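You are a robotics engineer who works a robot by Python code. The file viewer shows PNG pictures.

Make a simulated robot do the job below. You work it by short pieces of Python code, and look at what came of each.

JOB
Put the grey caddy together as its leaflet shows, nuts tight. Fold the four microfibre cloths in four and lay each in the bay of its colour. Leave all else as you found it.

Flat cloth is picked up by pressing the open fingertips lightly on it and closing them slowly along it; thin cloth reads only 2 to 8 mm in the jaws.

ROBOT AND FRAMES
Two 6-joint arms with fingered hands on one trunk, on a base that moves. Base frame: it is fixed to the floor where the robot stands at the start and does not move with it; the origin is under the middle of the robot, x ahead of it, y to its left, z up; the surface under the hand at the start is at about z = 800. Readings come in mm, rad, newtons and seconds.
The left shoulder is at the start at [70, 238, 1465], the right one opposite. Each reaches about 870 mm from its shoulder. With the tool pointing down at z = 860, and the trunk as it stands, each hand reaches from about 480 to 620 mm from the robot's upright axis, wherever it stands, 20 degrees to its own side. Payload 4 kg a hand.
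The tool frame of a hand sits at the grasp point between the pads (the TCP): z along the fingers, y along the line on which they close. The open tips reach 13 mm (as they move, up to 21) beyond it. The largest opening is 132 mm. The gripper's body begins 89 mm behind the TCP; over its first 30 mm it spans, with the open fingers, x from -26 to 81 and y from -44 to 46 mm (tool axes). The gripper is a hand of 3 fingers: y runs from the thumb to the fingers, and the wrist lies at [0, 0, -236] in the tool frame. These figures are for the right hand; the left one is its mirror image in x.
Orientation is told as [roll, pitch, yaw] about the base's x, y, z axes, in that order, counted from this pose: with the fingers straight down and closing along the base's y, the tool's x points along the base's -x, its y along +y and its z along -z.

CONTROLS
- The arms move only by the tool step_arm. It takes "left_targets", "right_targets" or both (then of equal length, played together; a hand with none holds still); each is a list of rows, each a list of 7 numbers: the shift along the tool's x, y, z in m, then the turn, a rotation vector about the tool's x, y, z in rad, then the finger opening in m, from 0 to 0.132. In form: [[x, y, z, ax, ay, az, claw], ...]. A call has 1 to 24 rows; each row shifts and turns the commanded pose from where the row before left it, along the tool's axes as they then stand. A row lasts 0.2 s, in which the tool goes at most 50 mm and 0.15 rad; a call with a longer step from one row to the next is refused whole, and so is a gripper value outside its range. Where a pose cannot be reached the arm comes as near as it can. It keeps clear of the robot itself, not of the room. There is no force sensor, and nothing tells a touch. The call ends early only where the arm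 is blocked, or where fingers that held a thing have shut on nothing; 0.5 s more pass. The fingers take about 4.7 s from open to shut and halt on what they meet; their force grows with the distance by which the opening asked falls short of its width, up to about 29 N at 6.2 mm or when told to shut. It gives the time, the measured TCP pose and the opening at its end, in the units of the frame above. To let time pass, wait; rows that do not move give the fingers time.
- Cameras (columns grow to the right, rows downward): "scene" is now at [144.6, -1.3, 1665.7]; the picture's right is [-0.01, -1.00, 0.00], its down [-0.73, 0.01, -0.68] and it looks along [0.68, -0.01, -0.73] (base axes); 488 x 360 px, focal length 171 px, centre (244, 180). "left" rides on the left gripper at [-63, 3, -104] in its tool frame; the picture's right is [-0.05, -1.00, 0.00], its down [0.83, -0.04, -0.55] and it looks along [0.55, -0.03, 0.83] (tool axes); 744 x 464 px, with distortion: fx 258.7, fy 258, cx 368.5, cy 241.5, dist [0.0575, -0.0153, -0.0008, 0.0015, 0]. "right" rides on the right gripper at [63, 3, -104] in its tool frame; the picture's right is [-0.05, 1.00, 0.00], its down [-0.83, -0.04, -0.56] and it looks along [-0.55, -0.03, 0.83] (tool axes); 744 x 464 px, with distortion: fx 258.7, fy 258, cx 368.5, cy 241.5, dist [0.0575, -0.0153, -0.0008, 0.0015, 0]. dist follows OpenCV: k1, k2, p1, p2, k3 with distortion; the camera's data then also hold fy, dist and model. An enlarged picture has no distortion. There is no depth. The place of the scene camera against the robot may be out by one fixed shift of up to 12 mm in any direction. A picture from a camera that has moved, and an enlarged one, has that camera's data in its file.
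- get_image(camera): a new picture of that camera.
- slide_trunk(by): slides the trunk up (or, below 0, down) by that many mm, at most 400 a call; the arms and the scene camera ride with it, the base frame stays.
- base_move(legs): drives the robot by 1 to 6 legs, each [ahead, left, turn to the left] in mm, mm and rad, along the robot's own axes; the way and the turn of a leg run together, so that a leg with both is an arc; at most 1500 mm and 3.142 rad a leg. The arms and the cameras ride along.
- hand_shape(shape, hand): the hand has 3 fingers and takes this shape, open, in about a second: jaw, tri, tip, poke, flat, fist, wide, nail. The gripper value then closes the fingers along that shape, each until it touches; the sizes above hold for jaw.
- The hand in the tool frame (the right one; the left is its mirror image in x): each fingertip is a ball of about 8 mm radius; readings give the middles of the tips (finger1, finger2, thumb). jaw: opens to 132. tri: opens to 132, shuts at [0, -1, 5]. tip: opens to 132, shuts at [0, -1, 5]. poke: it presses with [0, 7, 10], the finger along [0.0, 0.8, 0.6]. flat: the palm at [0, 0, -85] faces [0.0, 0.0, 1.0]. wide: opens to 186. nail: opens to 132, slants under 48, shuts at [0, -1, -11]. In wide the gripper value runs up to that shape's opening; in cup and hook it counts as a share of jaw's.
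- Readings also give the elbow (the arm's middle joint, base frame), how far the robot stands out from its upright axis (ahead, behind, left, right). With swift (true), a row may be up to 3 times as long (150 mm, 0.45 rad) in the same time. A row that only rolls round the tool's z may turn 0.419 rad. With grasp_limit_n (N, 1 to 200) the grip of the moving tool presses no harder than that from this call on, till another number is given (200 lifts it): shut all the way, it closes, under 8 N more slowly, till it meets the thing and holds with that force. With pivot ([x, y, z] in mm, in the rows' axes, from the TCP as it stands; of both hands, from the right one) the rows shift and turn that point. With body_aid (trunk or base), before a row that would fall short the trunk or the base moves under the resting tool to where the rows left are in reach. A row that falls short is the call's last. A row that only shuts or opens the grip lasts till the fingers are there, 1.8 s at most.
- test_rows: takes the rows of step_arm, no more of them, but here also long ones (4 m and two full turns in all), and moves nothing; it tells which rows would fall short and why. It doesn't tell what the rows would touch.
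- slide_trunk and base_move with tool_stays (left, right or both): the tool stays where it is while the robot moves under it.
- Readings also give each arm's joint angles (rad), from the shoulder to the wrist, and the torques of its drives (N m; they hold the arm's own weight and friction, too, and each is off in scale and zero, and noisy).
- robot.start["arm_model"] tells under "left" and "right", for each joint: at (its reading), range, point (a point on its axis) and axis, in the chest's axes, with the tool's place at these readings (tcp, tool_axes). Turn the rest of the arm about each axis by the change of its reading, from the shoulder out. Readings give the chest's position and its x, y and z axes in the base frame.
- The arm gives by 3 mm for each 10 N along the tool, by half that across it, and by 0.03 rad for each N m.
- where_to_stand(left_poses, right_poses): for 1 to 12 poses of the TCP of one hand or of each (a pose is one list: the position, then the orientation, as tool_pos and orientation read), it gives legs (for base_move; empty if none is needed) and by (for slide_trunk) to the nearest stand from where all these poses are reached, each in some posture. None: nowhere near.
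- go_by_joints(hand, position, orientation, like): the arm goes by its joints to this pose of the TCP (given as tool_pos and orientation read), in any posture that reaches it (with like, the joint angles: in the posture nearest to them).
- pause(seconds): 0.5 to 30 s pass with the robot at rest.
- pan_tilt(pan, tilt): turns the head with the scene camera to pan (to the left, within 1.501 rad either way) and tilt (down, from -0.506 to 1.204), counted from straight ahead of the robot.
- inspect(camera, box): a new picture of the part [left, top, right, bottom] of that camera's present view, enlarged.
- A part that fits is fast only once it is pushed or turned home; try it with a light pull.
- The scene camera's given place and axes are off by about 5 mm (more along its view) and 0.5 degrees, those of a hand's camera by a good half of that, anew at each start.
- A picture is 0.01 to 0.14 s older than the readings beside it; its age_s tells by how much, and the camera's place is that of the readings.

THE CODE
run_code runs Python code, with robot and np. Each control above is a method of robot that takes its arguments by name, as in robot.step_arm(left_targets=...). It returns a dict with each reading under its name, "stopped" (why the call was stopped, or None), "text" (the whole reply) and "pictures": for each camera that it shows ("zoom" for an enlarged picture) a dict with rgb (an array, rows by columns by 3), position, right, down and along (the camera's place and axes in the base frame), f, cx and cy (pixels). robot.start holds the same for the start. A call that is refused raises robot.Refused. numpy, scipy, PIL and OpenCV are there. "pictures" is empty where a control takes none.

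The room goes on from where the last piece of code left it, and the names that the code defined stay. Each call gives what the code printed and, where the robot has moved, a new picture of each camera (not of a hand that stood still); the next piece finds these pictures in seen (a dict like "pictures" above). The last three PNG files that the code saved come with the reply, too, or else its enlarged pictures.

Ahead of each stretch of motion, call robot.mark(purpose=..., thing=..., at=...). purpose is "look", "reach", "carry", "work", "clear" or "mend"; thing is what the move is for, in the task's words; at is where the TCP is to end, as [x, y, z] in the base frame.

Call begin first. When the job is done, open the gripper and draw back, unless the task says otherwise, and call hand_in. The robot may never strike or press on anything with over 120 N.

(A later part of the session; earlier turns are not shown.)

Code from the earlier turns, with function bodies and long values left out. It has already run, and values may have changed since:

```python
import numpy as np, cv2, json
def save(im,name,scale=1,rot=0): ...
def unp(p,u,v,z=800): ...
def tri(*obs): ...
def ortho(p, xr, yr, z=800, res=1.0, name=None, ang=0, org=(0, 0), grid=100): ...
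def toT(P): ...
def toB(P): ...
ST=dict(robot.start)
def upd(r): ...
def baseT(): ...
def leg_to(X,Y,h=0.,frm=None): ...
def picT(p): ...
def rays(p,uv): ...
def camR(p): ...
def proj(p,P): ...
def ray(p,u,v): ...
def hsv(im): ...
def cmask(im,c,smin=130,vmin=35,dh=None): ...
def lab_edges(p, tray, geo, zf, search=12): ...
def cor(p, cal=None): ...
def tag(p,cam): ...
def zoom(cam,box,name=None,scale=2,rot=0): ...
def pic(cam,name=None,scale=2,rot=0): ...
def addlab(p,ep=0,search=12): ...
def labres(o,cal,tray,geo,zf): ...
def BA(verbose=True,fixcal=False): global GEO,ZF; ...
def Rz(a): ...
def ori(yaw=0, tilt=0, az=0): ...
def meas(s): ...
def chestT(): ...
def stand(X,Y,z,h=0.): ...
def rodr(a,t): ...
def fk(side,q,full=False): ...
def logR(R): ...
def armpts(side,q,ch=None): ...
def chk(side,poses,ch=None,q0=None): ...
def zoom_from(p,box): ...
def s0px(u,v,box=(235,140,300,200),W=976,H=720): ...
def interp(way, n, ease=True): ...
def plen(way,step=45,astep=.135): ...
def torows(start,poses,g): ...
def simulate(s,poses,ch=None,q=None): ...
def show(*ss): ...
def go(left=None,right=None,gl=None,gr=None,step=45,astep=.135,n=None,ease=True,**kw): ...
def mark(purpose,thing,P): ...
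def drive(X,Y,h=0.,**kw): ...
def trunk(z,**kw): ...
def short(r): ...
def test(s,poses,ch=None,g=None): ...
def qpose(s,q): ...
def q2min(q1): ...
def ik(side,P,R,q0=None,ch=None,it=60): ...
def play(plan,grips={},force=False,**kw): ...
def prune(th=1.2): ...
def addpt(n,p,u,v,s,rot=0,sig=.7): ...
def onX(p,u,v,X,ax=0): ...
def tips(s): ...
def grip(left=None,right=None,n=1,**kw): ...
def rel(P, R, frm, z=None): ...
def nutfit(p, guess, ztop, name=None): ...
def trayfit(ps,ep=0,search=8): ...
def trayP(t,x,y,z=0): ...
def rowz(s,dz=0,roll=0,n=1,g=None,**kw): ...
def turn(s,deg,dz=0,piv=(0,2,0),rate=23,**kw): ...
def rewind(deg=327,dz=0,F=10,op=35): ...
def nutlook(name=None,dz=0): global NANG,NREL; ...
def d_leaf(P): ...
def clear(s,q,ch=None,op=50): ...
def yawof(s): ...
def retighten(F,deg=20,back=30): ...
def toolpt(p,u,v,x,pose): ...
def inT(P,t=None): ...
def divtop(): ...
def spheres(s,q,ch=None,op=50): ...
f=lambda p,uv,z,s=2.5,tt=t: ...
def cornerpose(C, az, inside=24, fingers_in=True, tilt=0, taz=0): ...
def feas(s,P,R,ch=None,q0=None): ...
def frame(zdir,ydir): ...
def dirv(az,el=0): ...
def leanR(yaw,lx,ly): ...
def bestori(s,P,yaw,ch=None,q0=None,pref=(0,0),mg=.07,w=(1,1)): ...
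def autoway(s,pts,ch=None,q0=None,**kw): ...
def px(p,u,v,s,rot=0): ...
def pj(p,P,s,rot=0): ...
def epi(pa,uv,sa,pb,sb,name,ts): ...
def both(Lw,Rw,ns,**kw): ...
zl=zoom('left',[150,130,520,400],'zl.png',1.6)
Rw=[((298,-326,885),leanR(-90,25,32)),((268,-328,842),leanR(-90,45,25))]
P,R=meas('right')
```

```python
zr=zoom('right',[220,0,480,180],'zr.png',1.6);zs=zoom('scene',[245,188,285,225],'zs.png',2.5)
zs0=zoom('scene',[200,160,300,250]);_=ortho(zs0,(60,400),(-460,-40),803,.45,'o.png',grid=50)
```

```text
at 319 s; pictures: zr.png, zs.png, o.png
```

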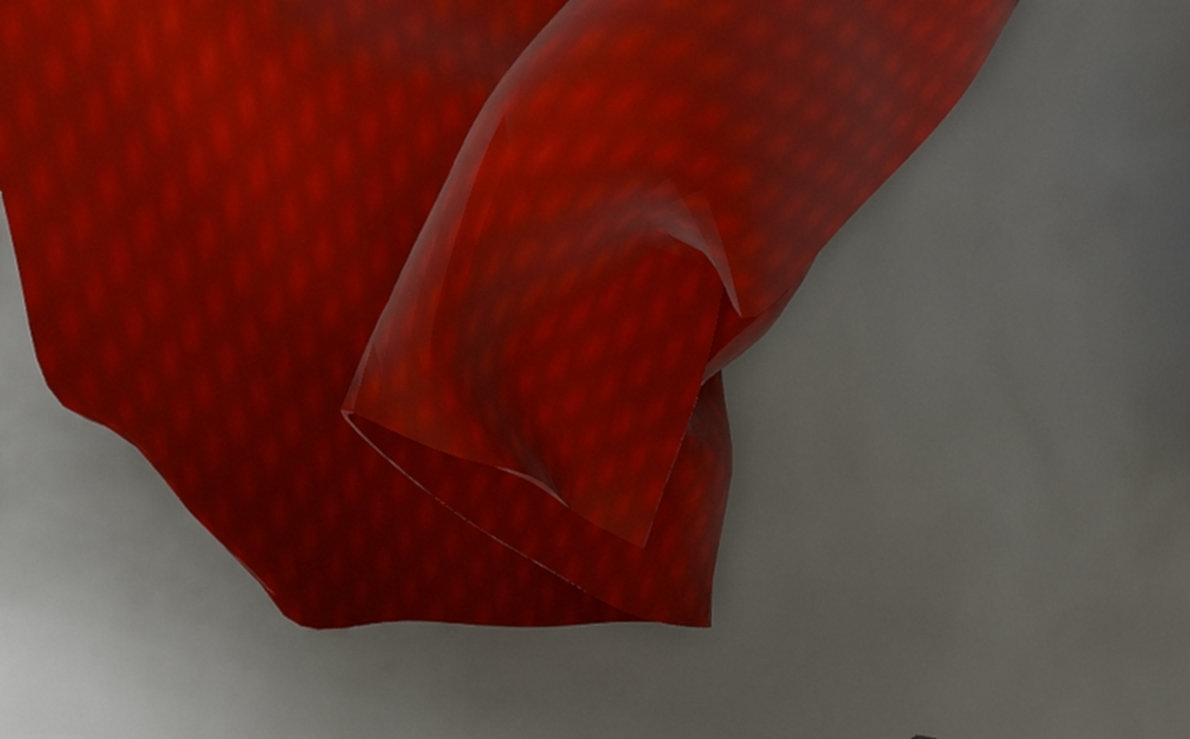

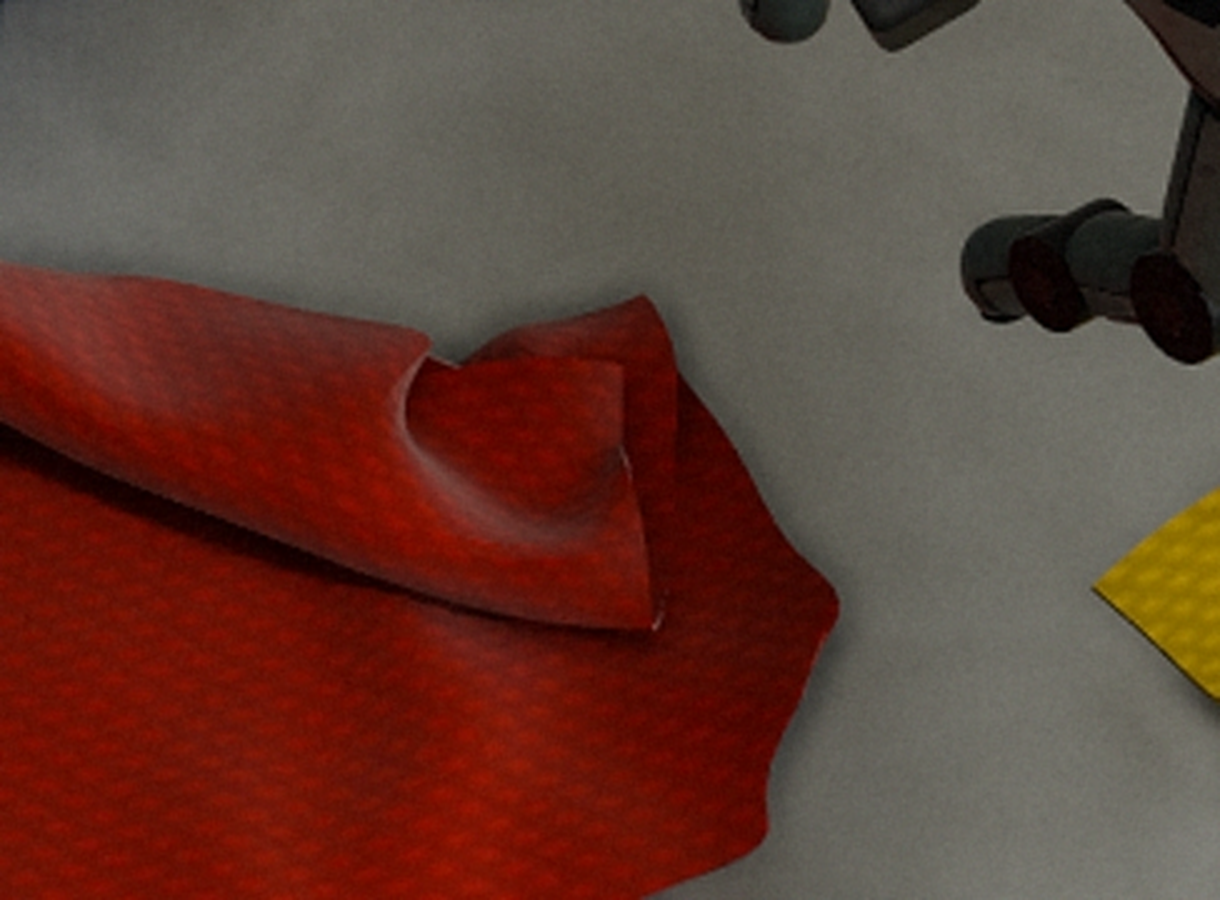

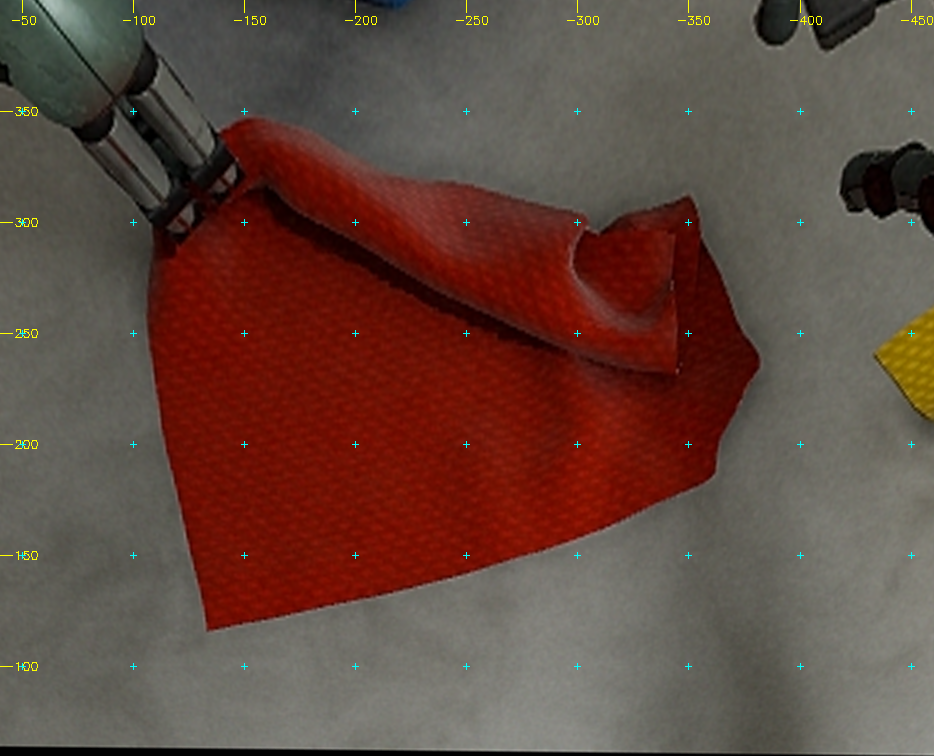

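```python
for n,a,b in [('D',(643,548),(621,364)),('nearfold',(343,411),(656,628)),('farfold',(711,627),(645,295)),('hem bump',(520,474),(624,452)),('edge fold',(742,317),(430,337)),('B1',(310,628),(838,605)),('B2',(55,398),(764,835))]:
    print(n,tri(px(zr,*a,1.6),px(zs,*b,2.5)))
```

```text
D (array([ 286.1, -341.8,  816. ]), [0.2, 0.2])
nearfold (array([ 228.9, -343.8,  809. ]), [0.0, 0.0])
farfold (array([ 308.8, -349.4,  808.2]), [0.1, 0.1])
hem bump (array([ 257.8, -339.8,  826.2]), [1.4, 1.4])
edge fold (array([ 282.6, -302. ,  830.3]), [0.9, 0.9])
B1 (array([ 235. , -380.7,  806.8]), [0.0, 0.0])
B2 (array([ 187.4, -361.4,  802.4]), [0.4, 0.4])
at 319 s; pictures: none, as the robot has not moved
```

```python
print(ST['right_fingertips'])
G=np.array([261,-328,822.5])
RG,l,q=bestori('right',G,-90);print(l)
mark('reach','red cloth',G)
r=go(right=[(G+[0,-8,55],RG),(G+[0,0,22],RG)],gr=32,n=6)
show();print(ST['right_fingertips'],tips('right').round(1))
zr=zoom('right',[220,100,520,340],'zr.png',1.6)
```

```text
[[11.8, 30.2, 6.1], [-12.4, 30.5, 5.3], [0.2, -30.8, 3.8]]
(np.float64(-5.0), np.float64(5.0))
left [ 300.5 -127.5  837.8] rpy [  7.8  19.2 126.1] grip 0.0 q [0.73, -0.09, 0.74, 0.28, -1.37, -2.52]
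right [ 261.7 -327.5  843.6] rpy [ -4.9   4.9 -90.4] grip 31.1 q [0.77, -0.21, 0.7, -0.05, -1.55, 0.16]
[[12.3, 24.1, 4.4], [-12.1, 23.6, 5.0], [0.4, -24.8, 3.6]] [[ 285.4 -314.9  838.2]
 [ 284.7 -339.1  835.6]
 [ 236.7 -326.8  842.2]]
at 321 s; pictures: scene, right, zr.png
```

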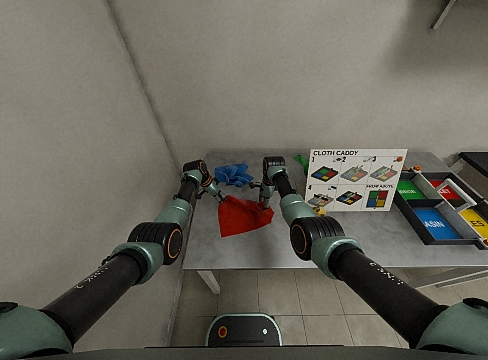

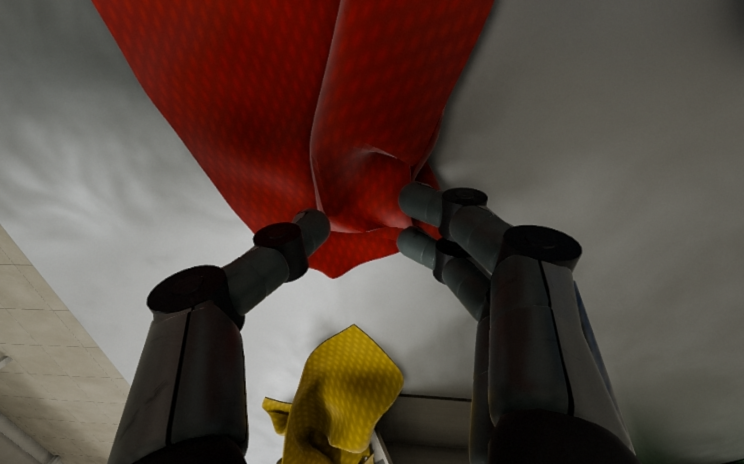

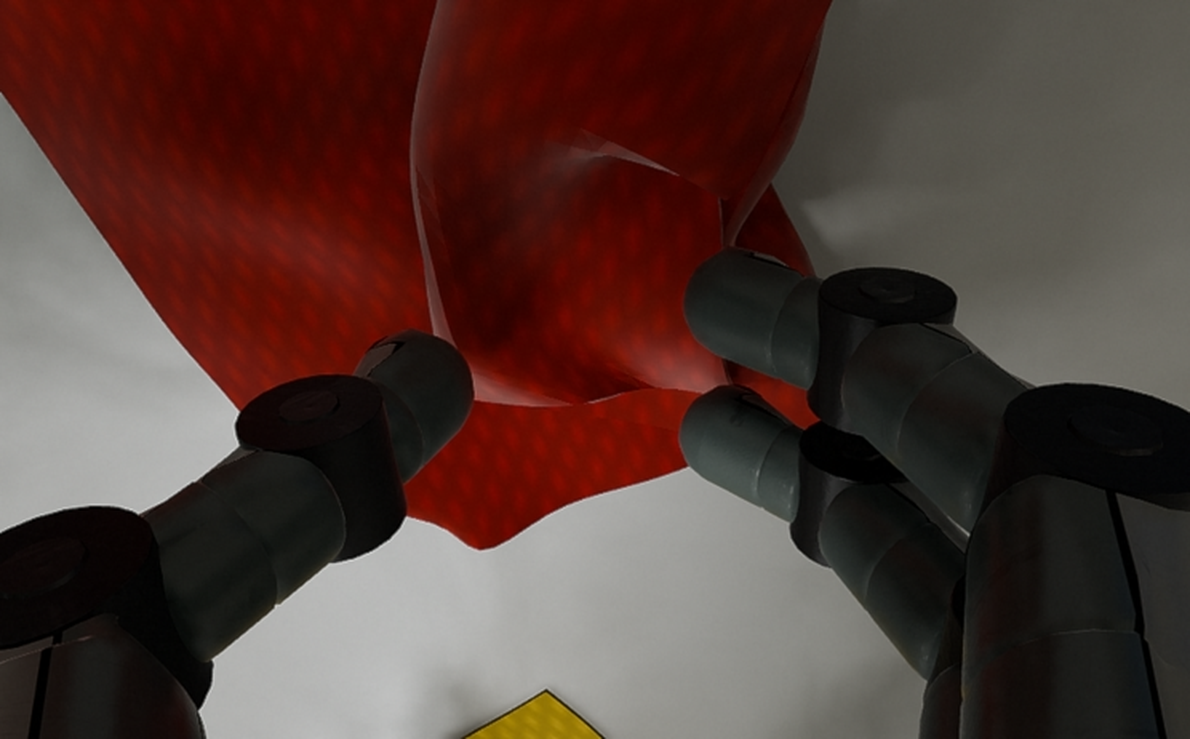

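```python
G=np.array([261,-325,821.5]);RG=leanR(-90,-2,7)
print(feas('right',G,RG,None,ST['right_joint angles']))
mark('reach','red cloth',G)
r=go(right=[(G,RG)],n=2)
print(tips('right').round(1))
grip(right=0,grasp_limit_n=7);print(ST['right_fingertips'])
grip(right=0,grasp_limit_n=20);print(ST['right_fingertips'])
mark('work','red cloth',(290,-345,870))
r=go(right=[((272,-330,850),leanR(-90,0,10)),((292,-338,872),leanR(-90,3,15))],n=5)
show();print(ST['right_fingertips'])
zr=zoom('right',[200,60,540,340],'zr.png',1.6);zs=zoom('scene',[200,160,300,250],'zs.png',2.5)
```

```text
(0.0785516213243152, array([ 0.7, -0.2,  0. ,  0.7, -0. , -1.5,  0.1]))
[[ 285.1 -312.   818.1]
 [ 284.6 -336.2  814.5]
 [ 236.3 -324.2  819.3]]
[[12.4, 2.2, 5.5], [-12.2, 4.4, 5.9], [0.0, -2.9, 3.6]]
[[12.3, 0.0, 5.1], [-12.3, 3.1, 5.1], [0.8, -1.2, 3.1]]
left [ 300.6 -127.6  837.8] rpy [  7.8  19.2 126.1] grip 0.0 q [0.73, -0.09, 0.74, 0.28, -1.36, -2.52]
right [ 291.3 -338.6  872.3] rpy [  3.   15.  -89.4] grip 0.0 q [0.71, -0.13, 0.9, 0.16, -1.54, 0.08]
[[12.1, 3.1, 3.9], [-11.5, 4.1, 5.4], [0.3, -4.0, 3.2]]
at 326 s; pictures: scene, right, zr.png, zs.png
```

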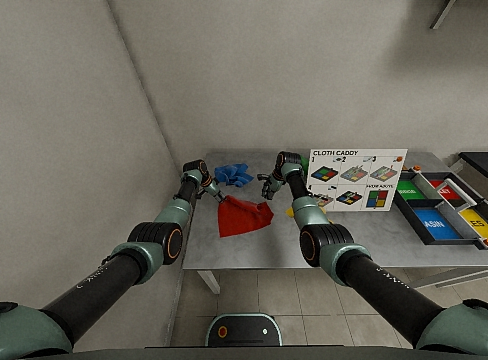

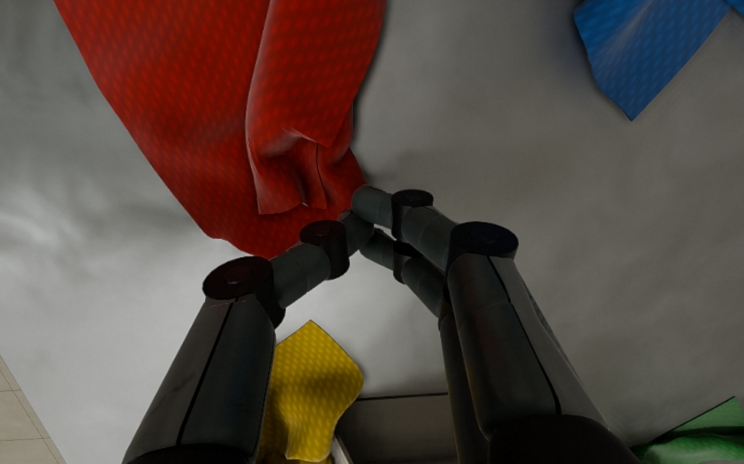

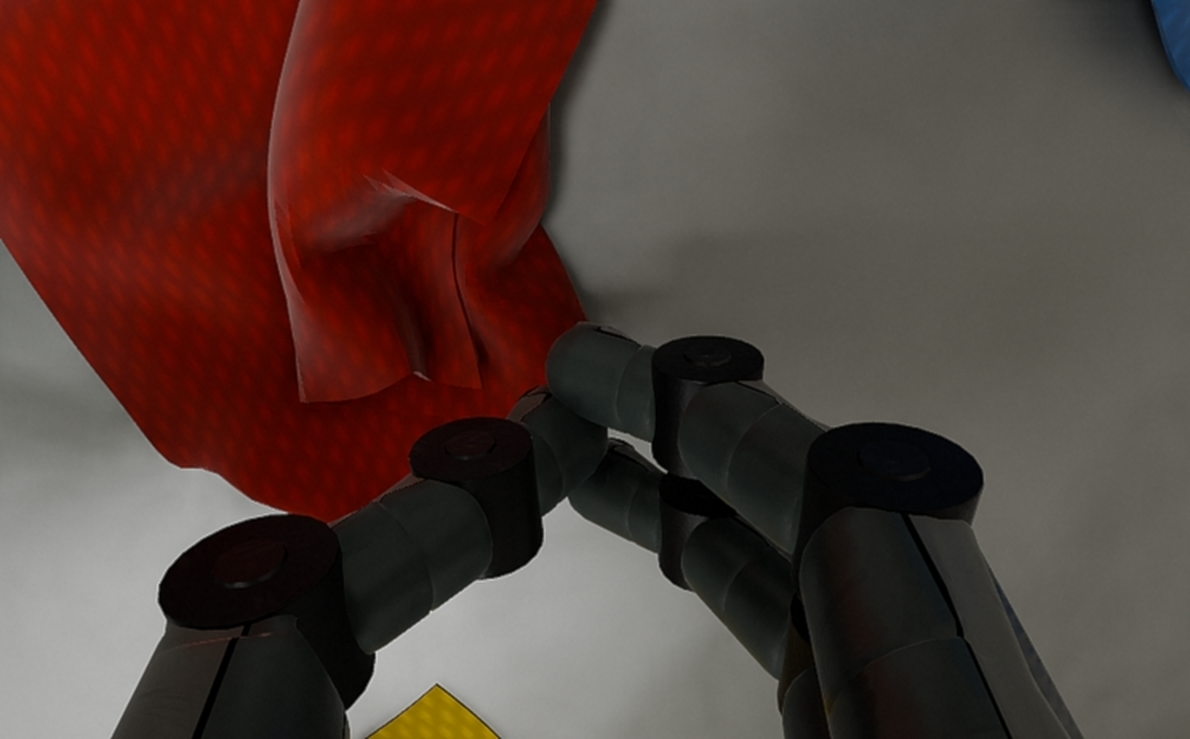

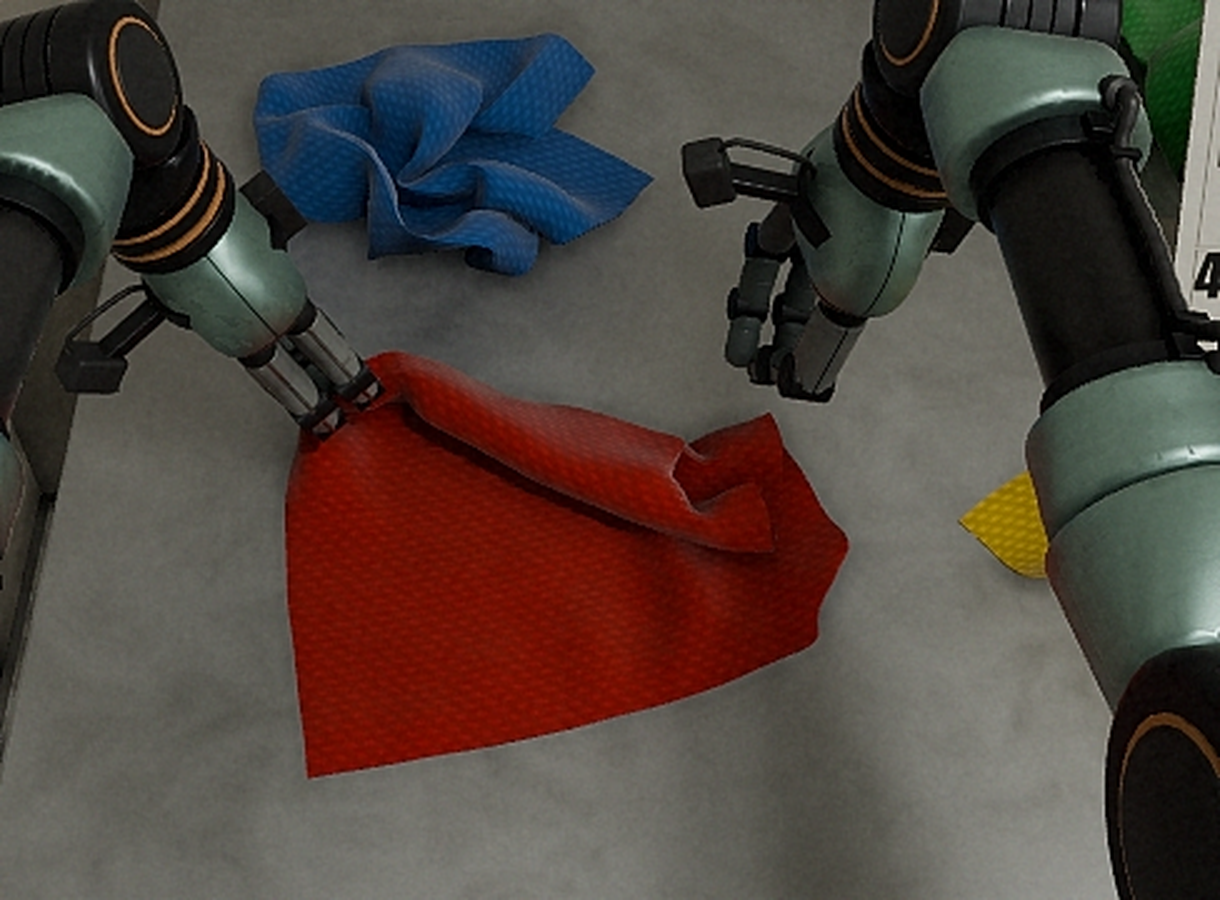

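```python
zr=zoom('right',[250,110,370,230],'zr.png',1.6);zs=zoom('scene',[250,194,278,218],'zs.png',2.5)
print(zr['position'])
```

```text
[ 290.8 -304.9  986.1]
at 326 s; pictures: zr.png, zs.png
```

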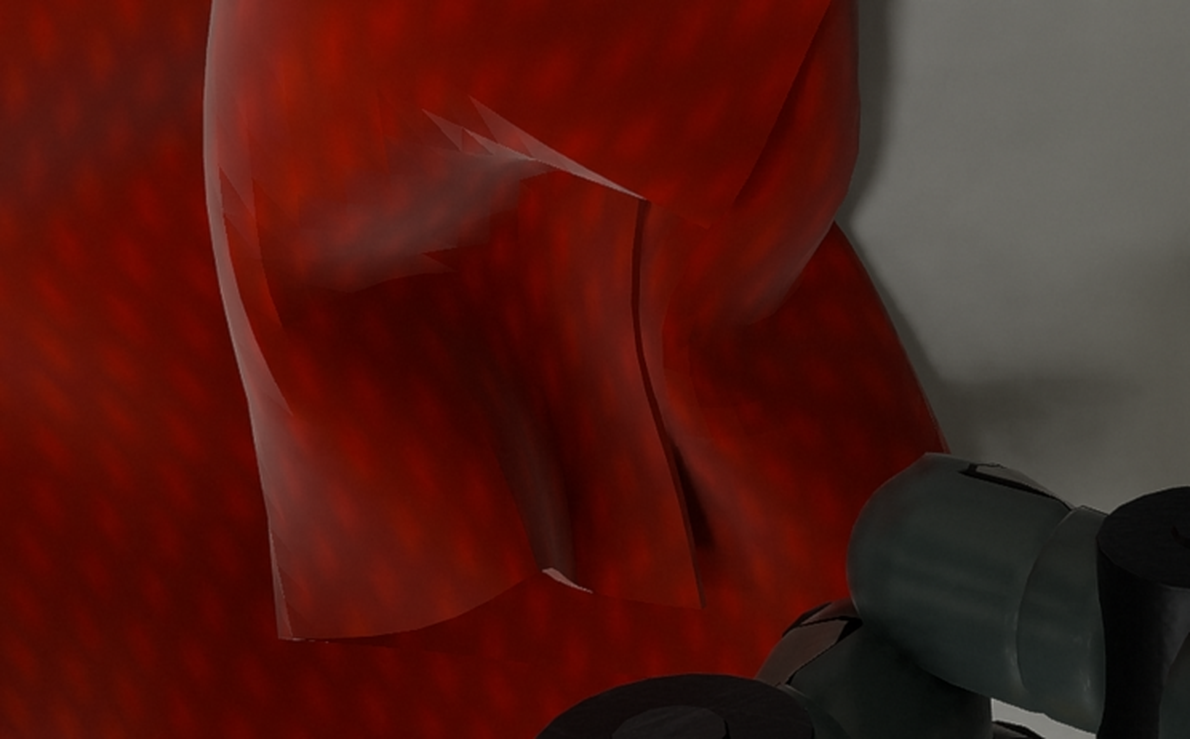

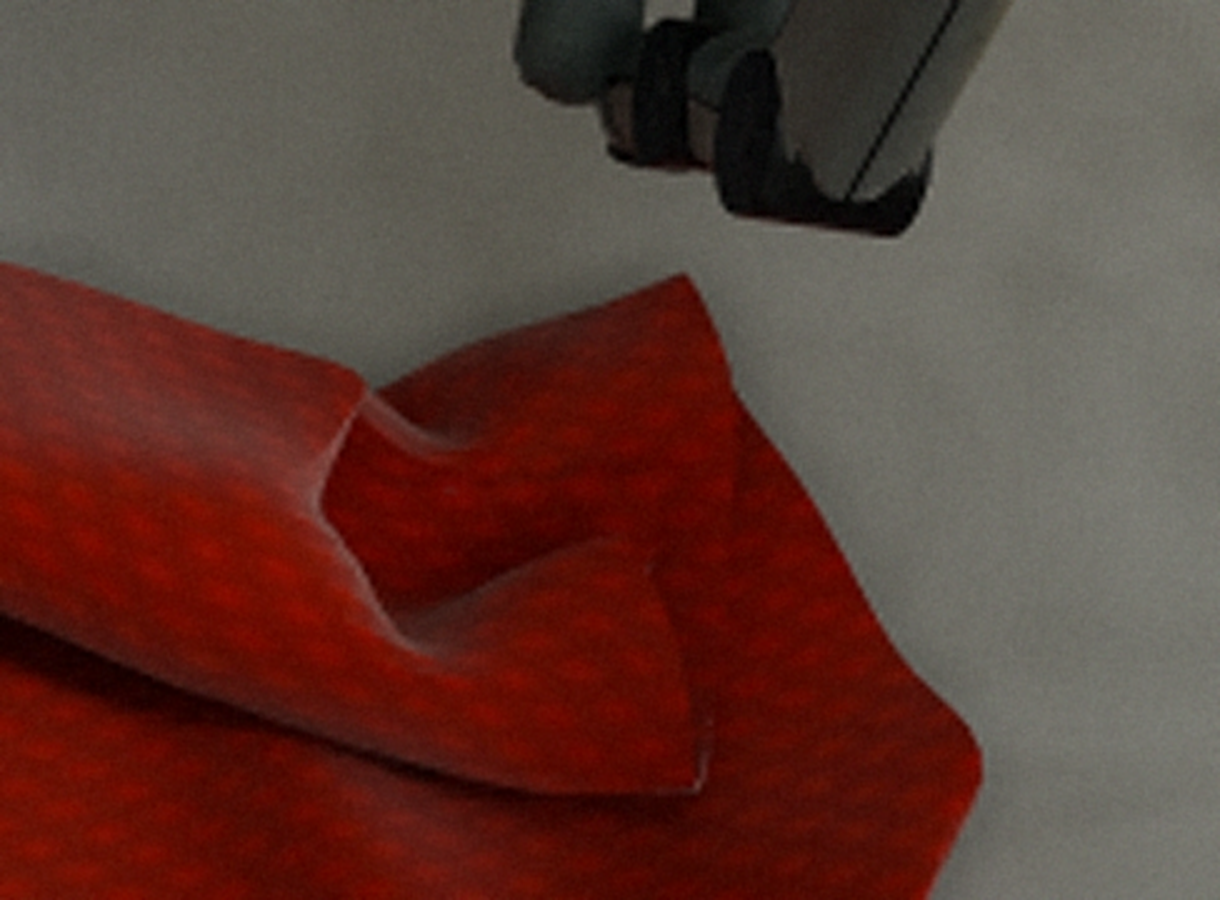

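```python
for n,a,b in [('ridge at hem',(546,569),(650,568)),('nearfold',(280,638),(697,790)),('edge fold',(650,202),(365,388)),('hump',(462,128),(316,500))]:
    print(n,tri(px(zr,*a,1.6),px(zs,*b,2.5)))
for z in (808,812,816,820): print(unp(*px(zr,703,606,1.6),z).round(),pj(zs,unp(*px(zr,703,606,1.6),z),2.5))
im=zs['rgb'].astype(float)[...,0];im=cv2.GaussianBlur(im,(0,0),1.2);im=np.clip((im-50)*3.2,0,255).astype(np.uint8);save(im,'zs.png',2.5)
```

```text
ridge at hem (array([ 252. , -335.3,  813.7]), [1.4, 1.4])
nearfold (array([ 221.4, -340.1,  810.5]), [0.0, 0.0])
edge fold (array([ 269.3, -299.2,  830.2]), [0.6, 0.6])
hump (array([ 253.2, -292.1,  829. ]), [0.6, 0.6])
[ 267. -340.  808.] [[660. 491.]]
[ 268. -339.  812.] [[656. 471.]]
[ 268. -338.  816.] [[653. 451.]]
[ 269. -338.  820.] [[649. 431.]]
at 326 s; pictures: zs.png
```

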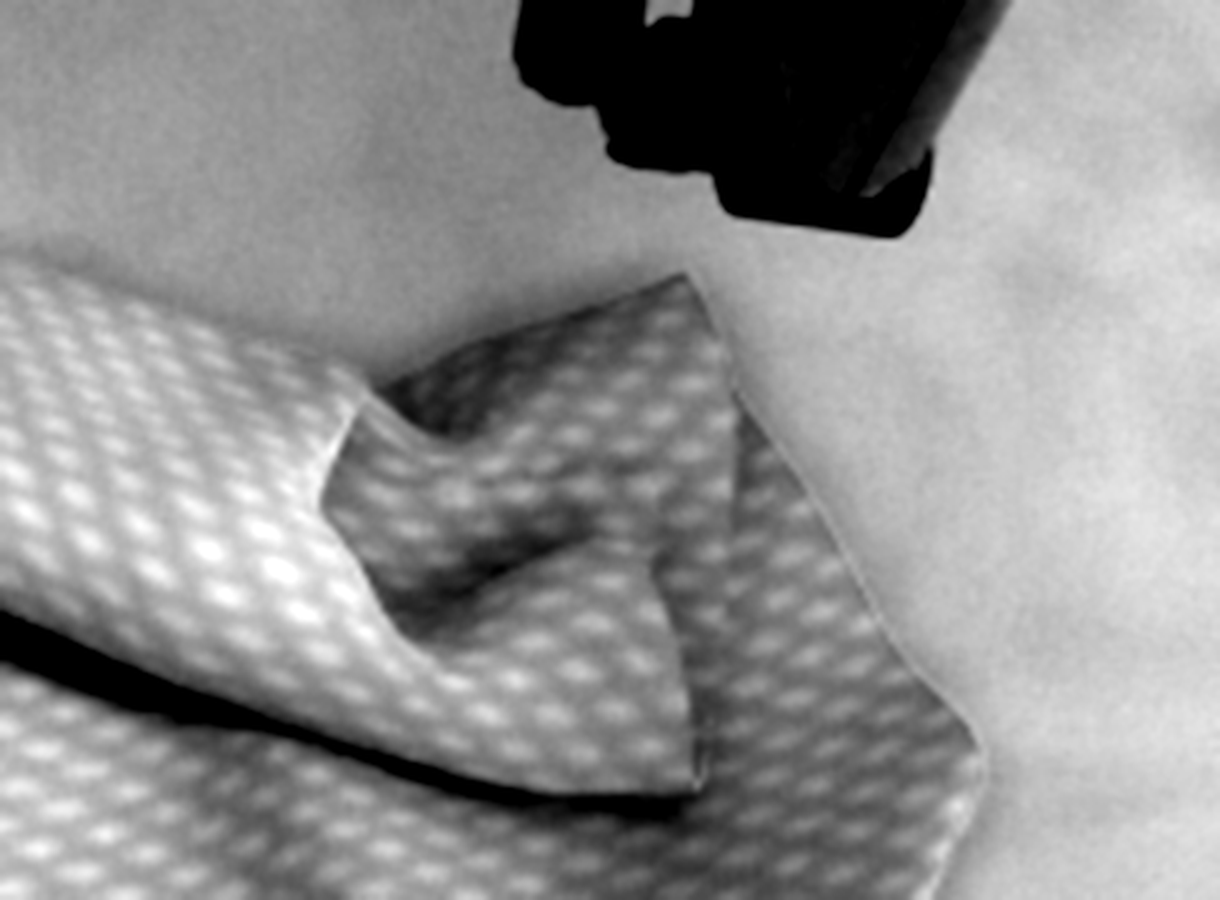

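```python
def gap(s):
    t=np.array(ST[s+'_fingertips']);return np.round([np.linalg.norm(t[0]-t[2]),np.linalg.norm(t[1]-t[2]),(t[0,1]+t[1,1])/2-t[2,1]],1)
G=np.array([248.5,-326,816.5]);RG=leanR(-90,-2,7)
mark('mend','red cloth',G)
r=go(right=[((256,-329,848),RG),(G+[0,0,14],RG),(G,RG)],gr=[19,19,19,19,19,19,19],n=7)
show();print(tips('right').round(1),gap('right'))
zr=zoom('right',[220,100,520,340],'zr.png',1.6)
```

```text
left [ 299.9 -127.6  838. ] rpy [  7.8  19.2 126.1] grip 0.0 q [0.73, -0.09, 0.74, 0.28, -1.36, -2.52]
right [ 249.7 -325.3  818.1] rpy [ -1.4   6.7 -90.3] grip 18.3 q [0.65, -0.21, 0.83, -0.05, -1.5, 0.13]
[[ 266.4 -313.   812.7]
 [ 264.9 -336.4  811.5]
 [ 231.6 -324.6  814.4]] [36.7 35.5 34.1]
at 328 s; pictures: scene, right, zr.png
```

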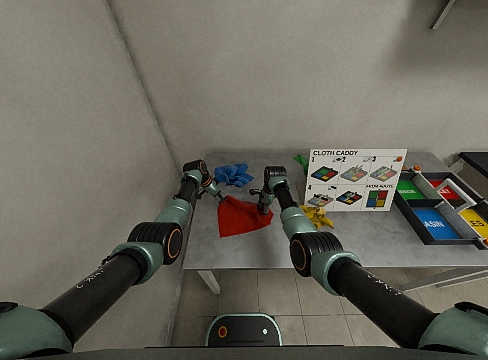

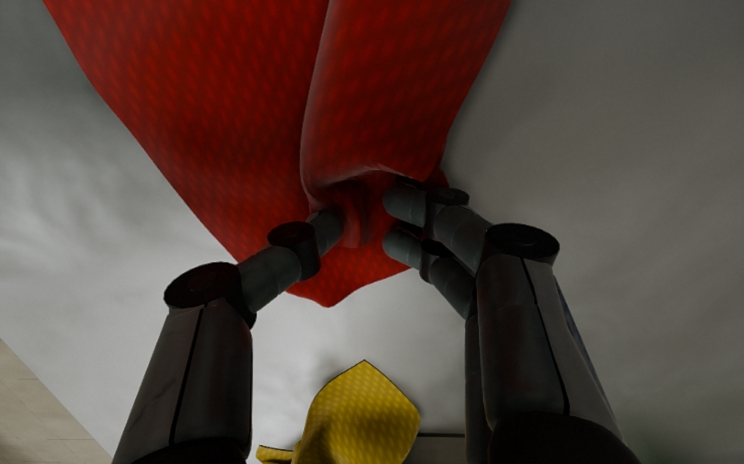

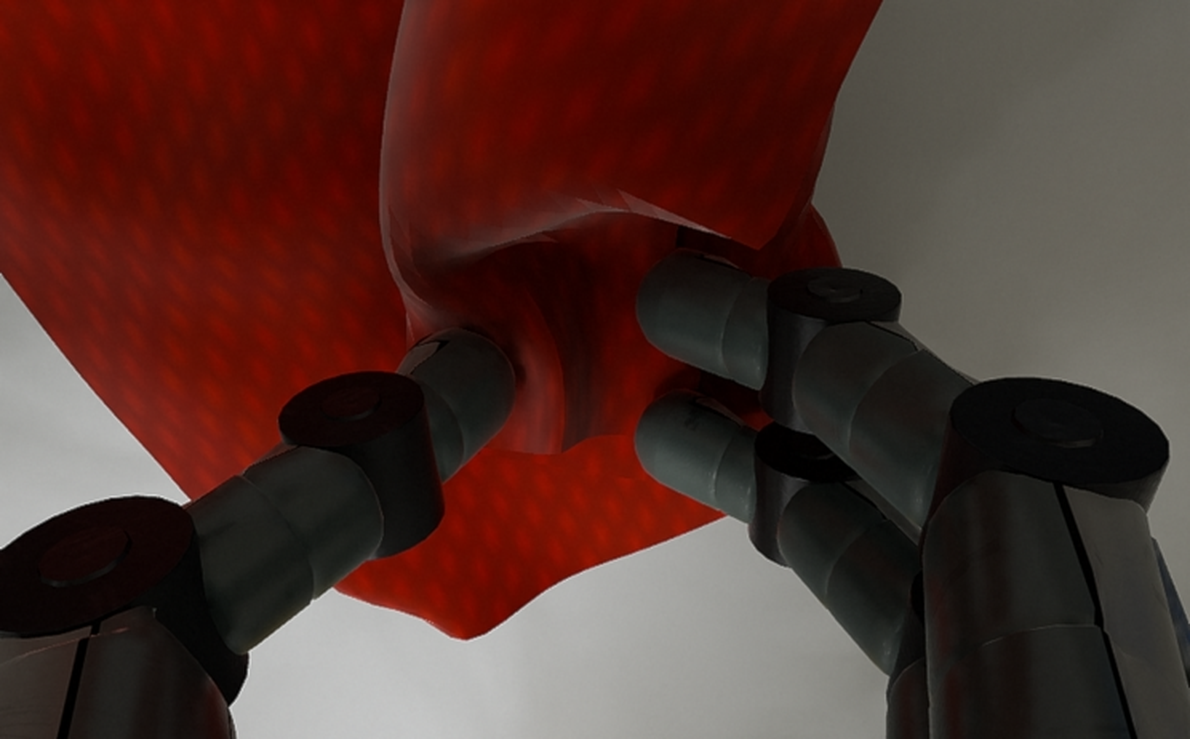

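```python
grip(right=0,grasp_limit_n=7);print(gap('right'),meas('right')[0])
grip(right=0,grasp_limit_n=20);print(gap('right'),gap('left'),meas('right')[0],tips('right').round(1))
zr=zoom('right',[260,130,480,320],'zr.png',1.6)
```

```text
[20.  22.2 17.4] [ 249.5 -324.8  818.3]
[19.2 21.  15.8] [16.3 15.7 11.1] [ 249.  -325.   818.2] [[ 254.1 -312.3  813.1]
 [ 256.1 -337.   812. ]
 [ 239.3 -324.4  813.7]]
at 330 s; pictures: scene, right, zr.png
```

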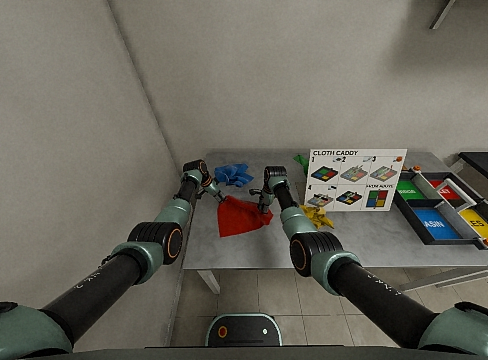

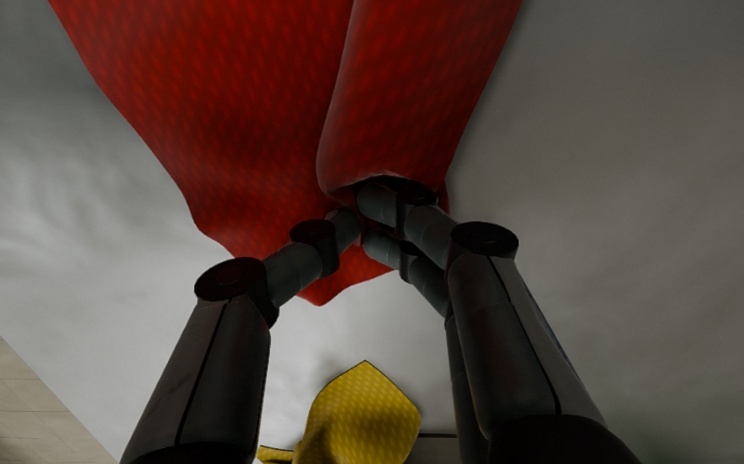

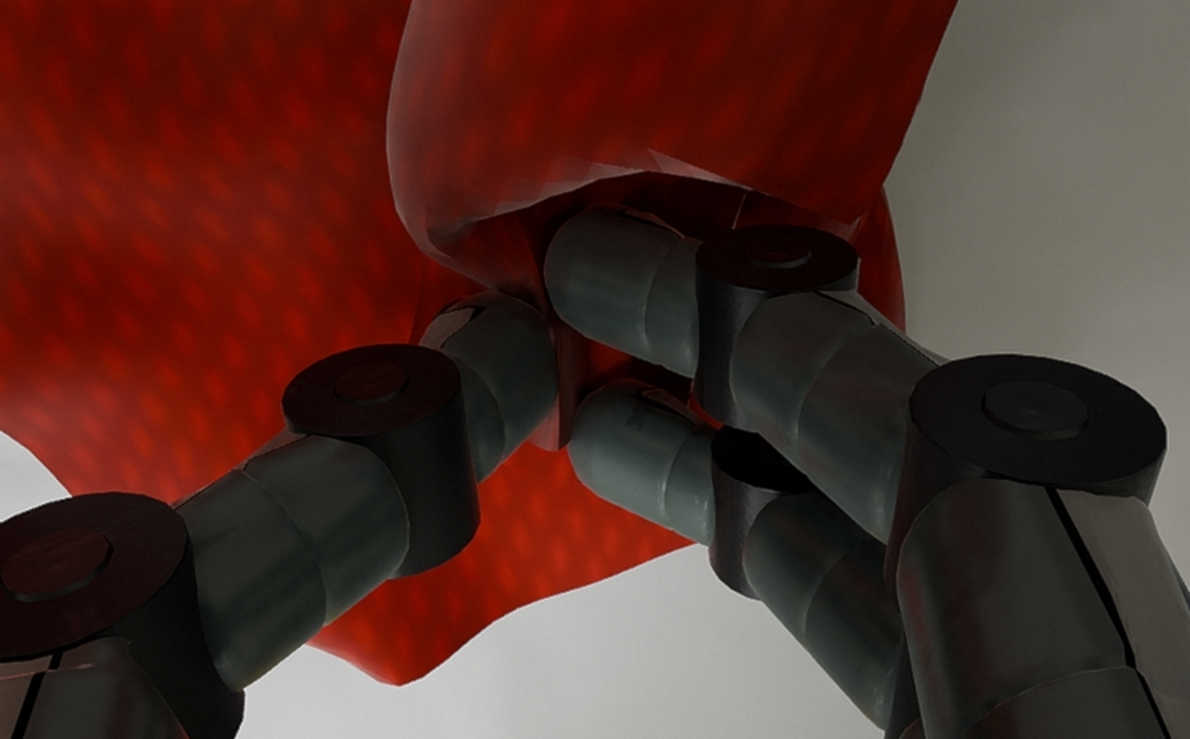

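```python
mark('work','red cloth',(285,-332,875))
r=go(right=[((254,-326,842),leanR(-90,0,10)),((285,-332,875),leanR(-90,3,15))],n=6)
show();print(gap('right'))
zs=zoom('scene',[200,160,300,250],'zs.png',2.5)
```

```text
left [ 300.5 -127.6  837.7] rpy [  7.8  19.2 126.1] grip 0.0 q [0.73, -0.09, 0.74, 0.28, -1.36, -2.52]
right [ 285.4 -332.5  872.8] rpy [  2.7  14.9 -89.5] grip 0.0 q [0.69, -0.14, 0.94, 0.14, -1.56, 0.08]
[18.6 19.7 14.6]
at 332 s; pictures: scene, right, zs.png
```

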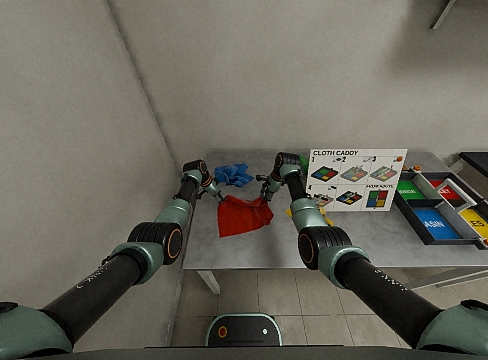

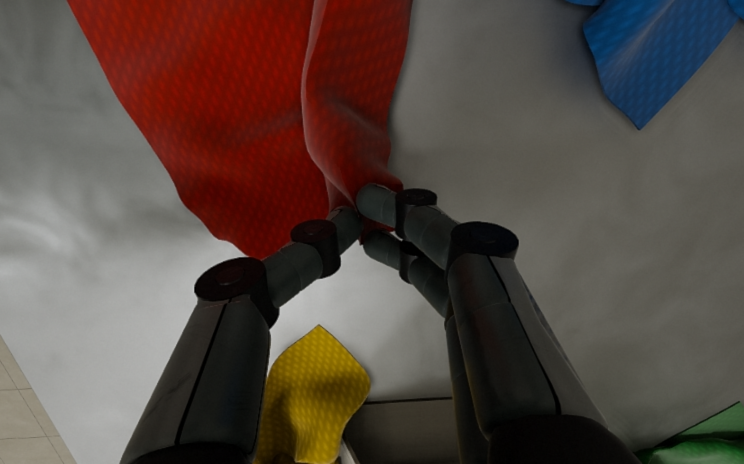

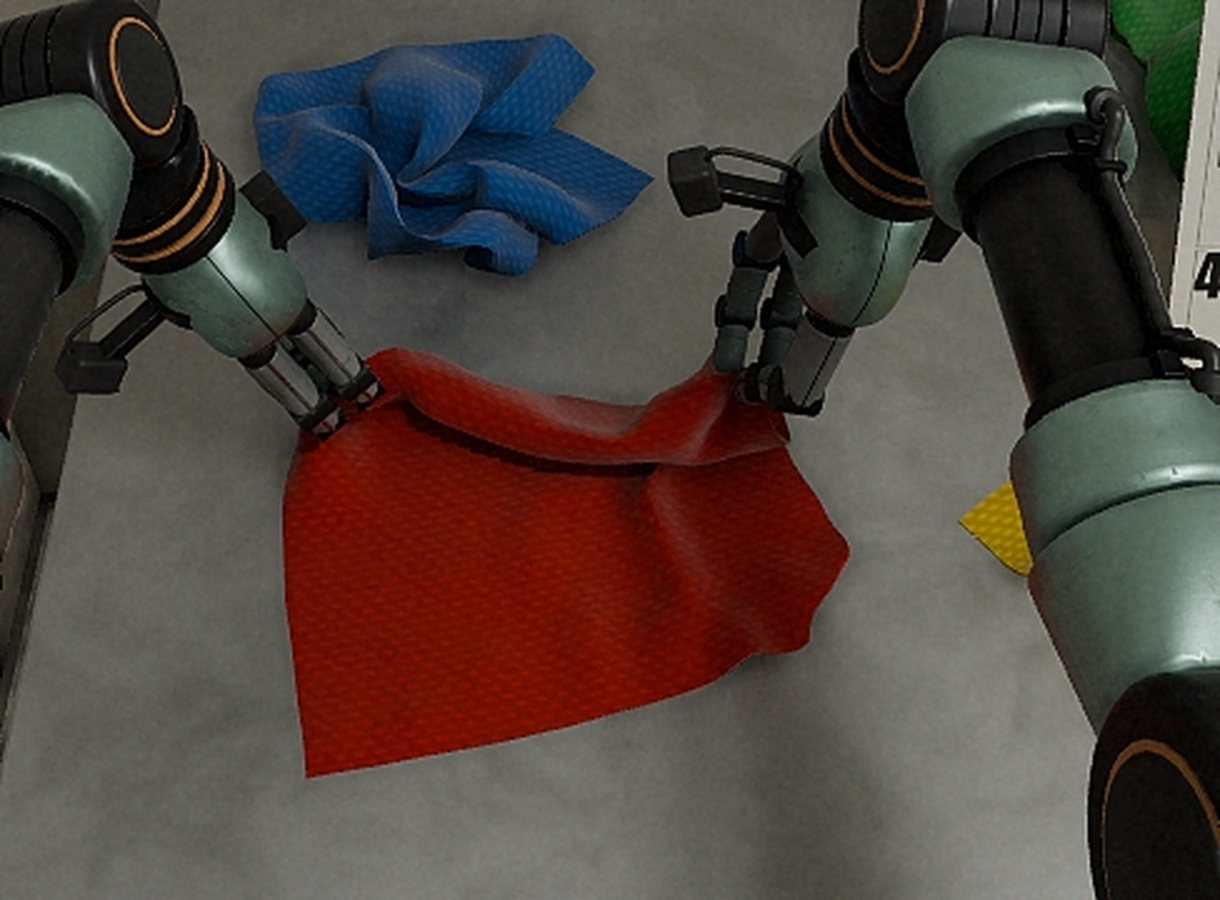

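```python
mark('work','red cloth',(105,-341,1085))
Lw=autoway('left',[((290,-120,880),-240,(5,-22)),((200,-114,985),-250,(8,-30)),((105,-114,1085),-258,(10,-38))])
Rw=autoway('right',[((288,-338,885),-90,(3,18)),((200,-341,985),-90,(8,28)),((105,-341,1085),-90,(10,38))])
r=play(both(Lw,Rw,[2,5,6]))
show();print(gap('left'),gap('right'))
zs=zoom('scene',[180,160,310,270],'zs.png',2.5)
```

```text
l [ 290 -120  880] -240 (np.float64(5.0), np.float64(-22.0)); l [ 200 -114  985] -250 (np.float64(8.0), np.float64(-30.0)); l [ 105 -114 1085] -258 (np.float64(10.0), np.float64(-43.0)); 
r [ 288 -338  885] -90 (np.float64(3.0), np.float64(18.0)); r [ 200 -341  985] -90 (np.float64(8.0), np.float64(28.0)); r [ 105 -341 1085] -90 (np.float64(10.0), np.float64(43.0)); 
left [ 103.3 -114.7 1085.2] rpy [ -1.   44.  101.9] grip 0.0 q [0.22, 0.24, 2.2, 1.08, -1.9, -2.3]
right [ 103.8 -341.9 1084.6] rpy [ 12.7  43.  -85. ] grip 0.0 q [0.23, 0.21, 2.18, 1.06, -1.91, 0.61]
[16.1 15.9 11.1] [18.6 19.7 14.6]
at 335 s; pictures: scene, right, left, zs.png
```

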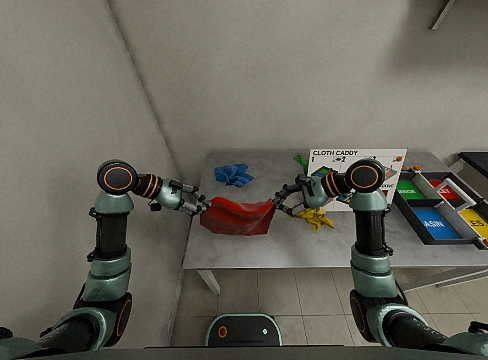

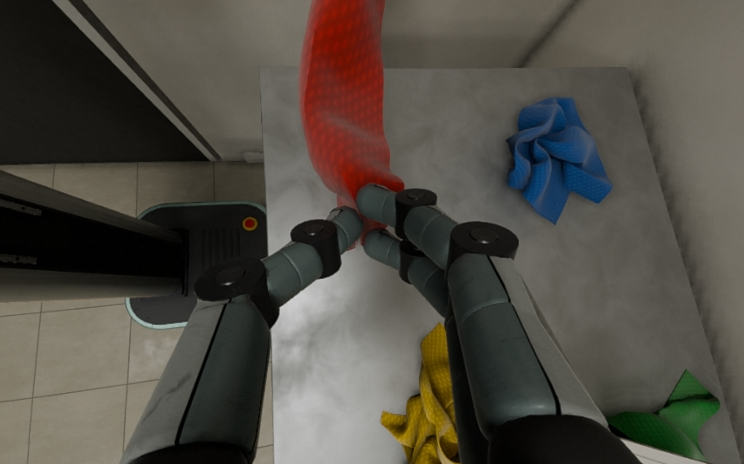

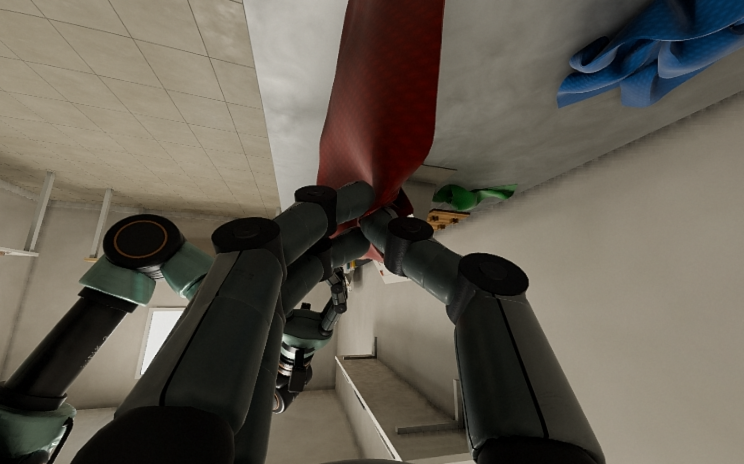

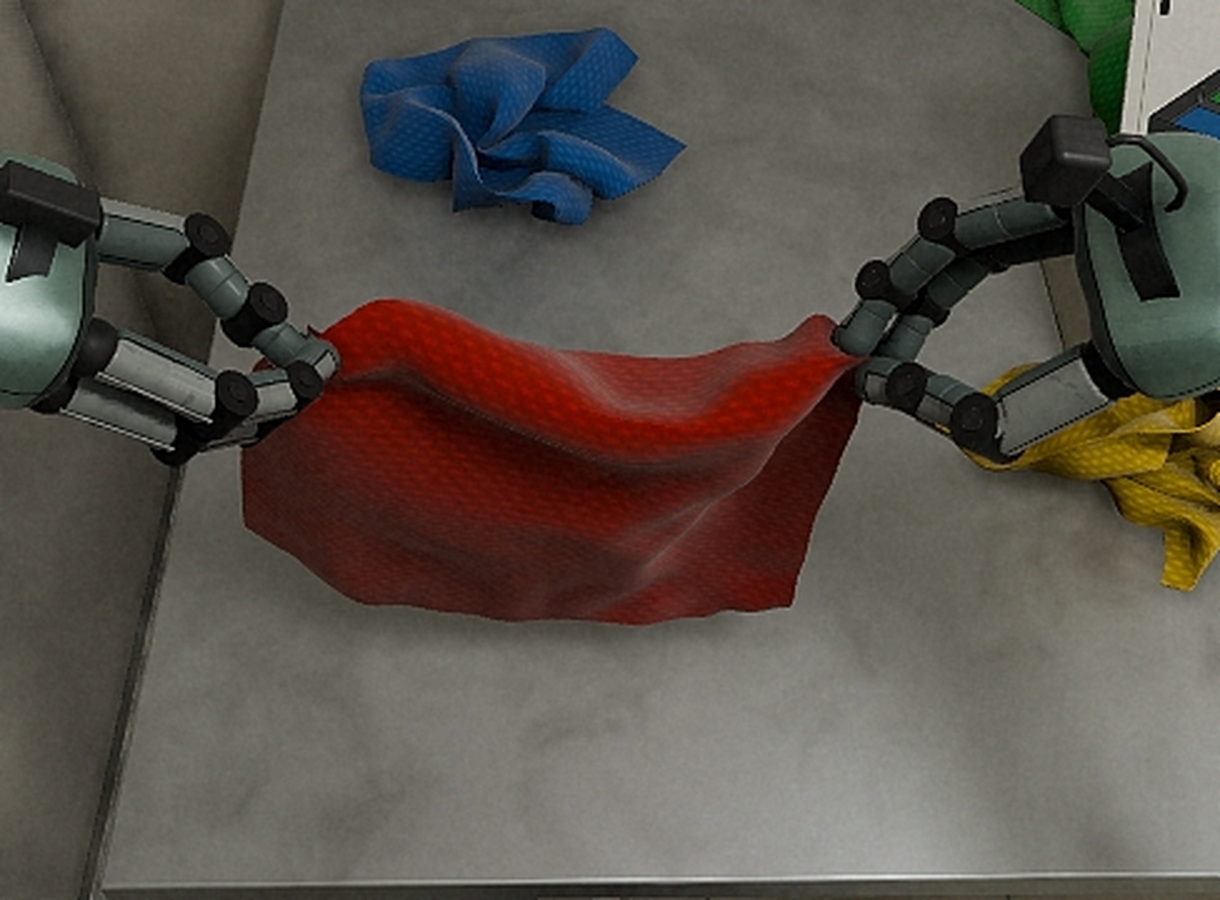

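```python
zs=zoom('scene',[190,180,290,250],'zs.png',2.5);zl=zoom('left',[250,0,500,260],'zl.png',1.6);zr=zoom('right',[250,0,500,260],'zr.png',1.6)
```

```text
at 339 s; pictures: zs.png, zl.png, zr.png
```

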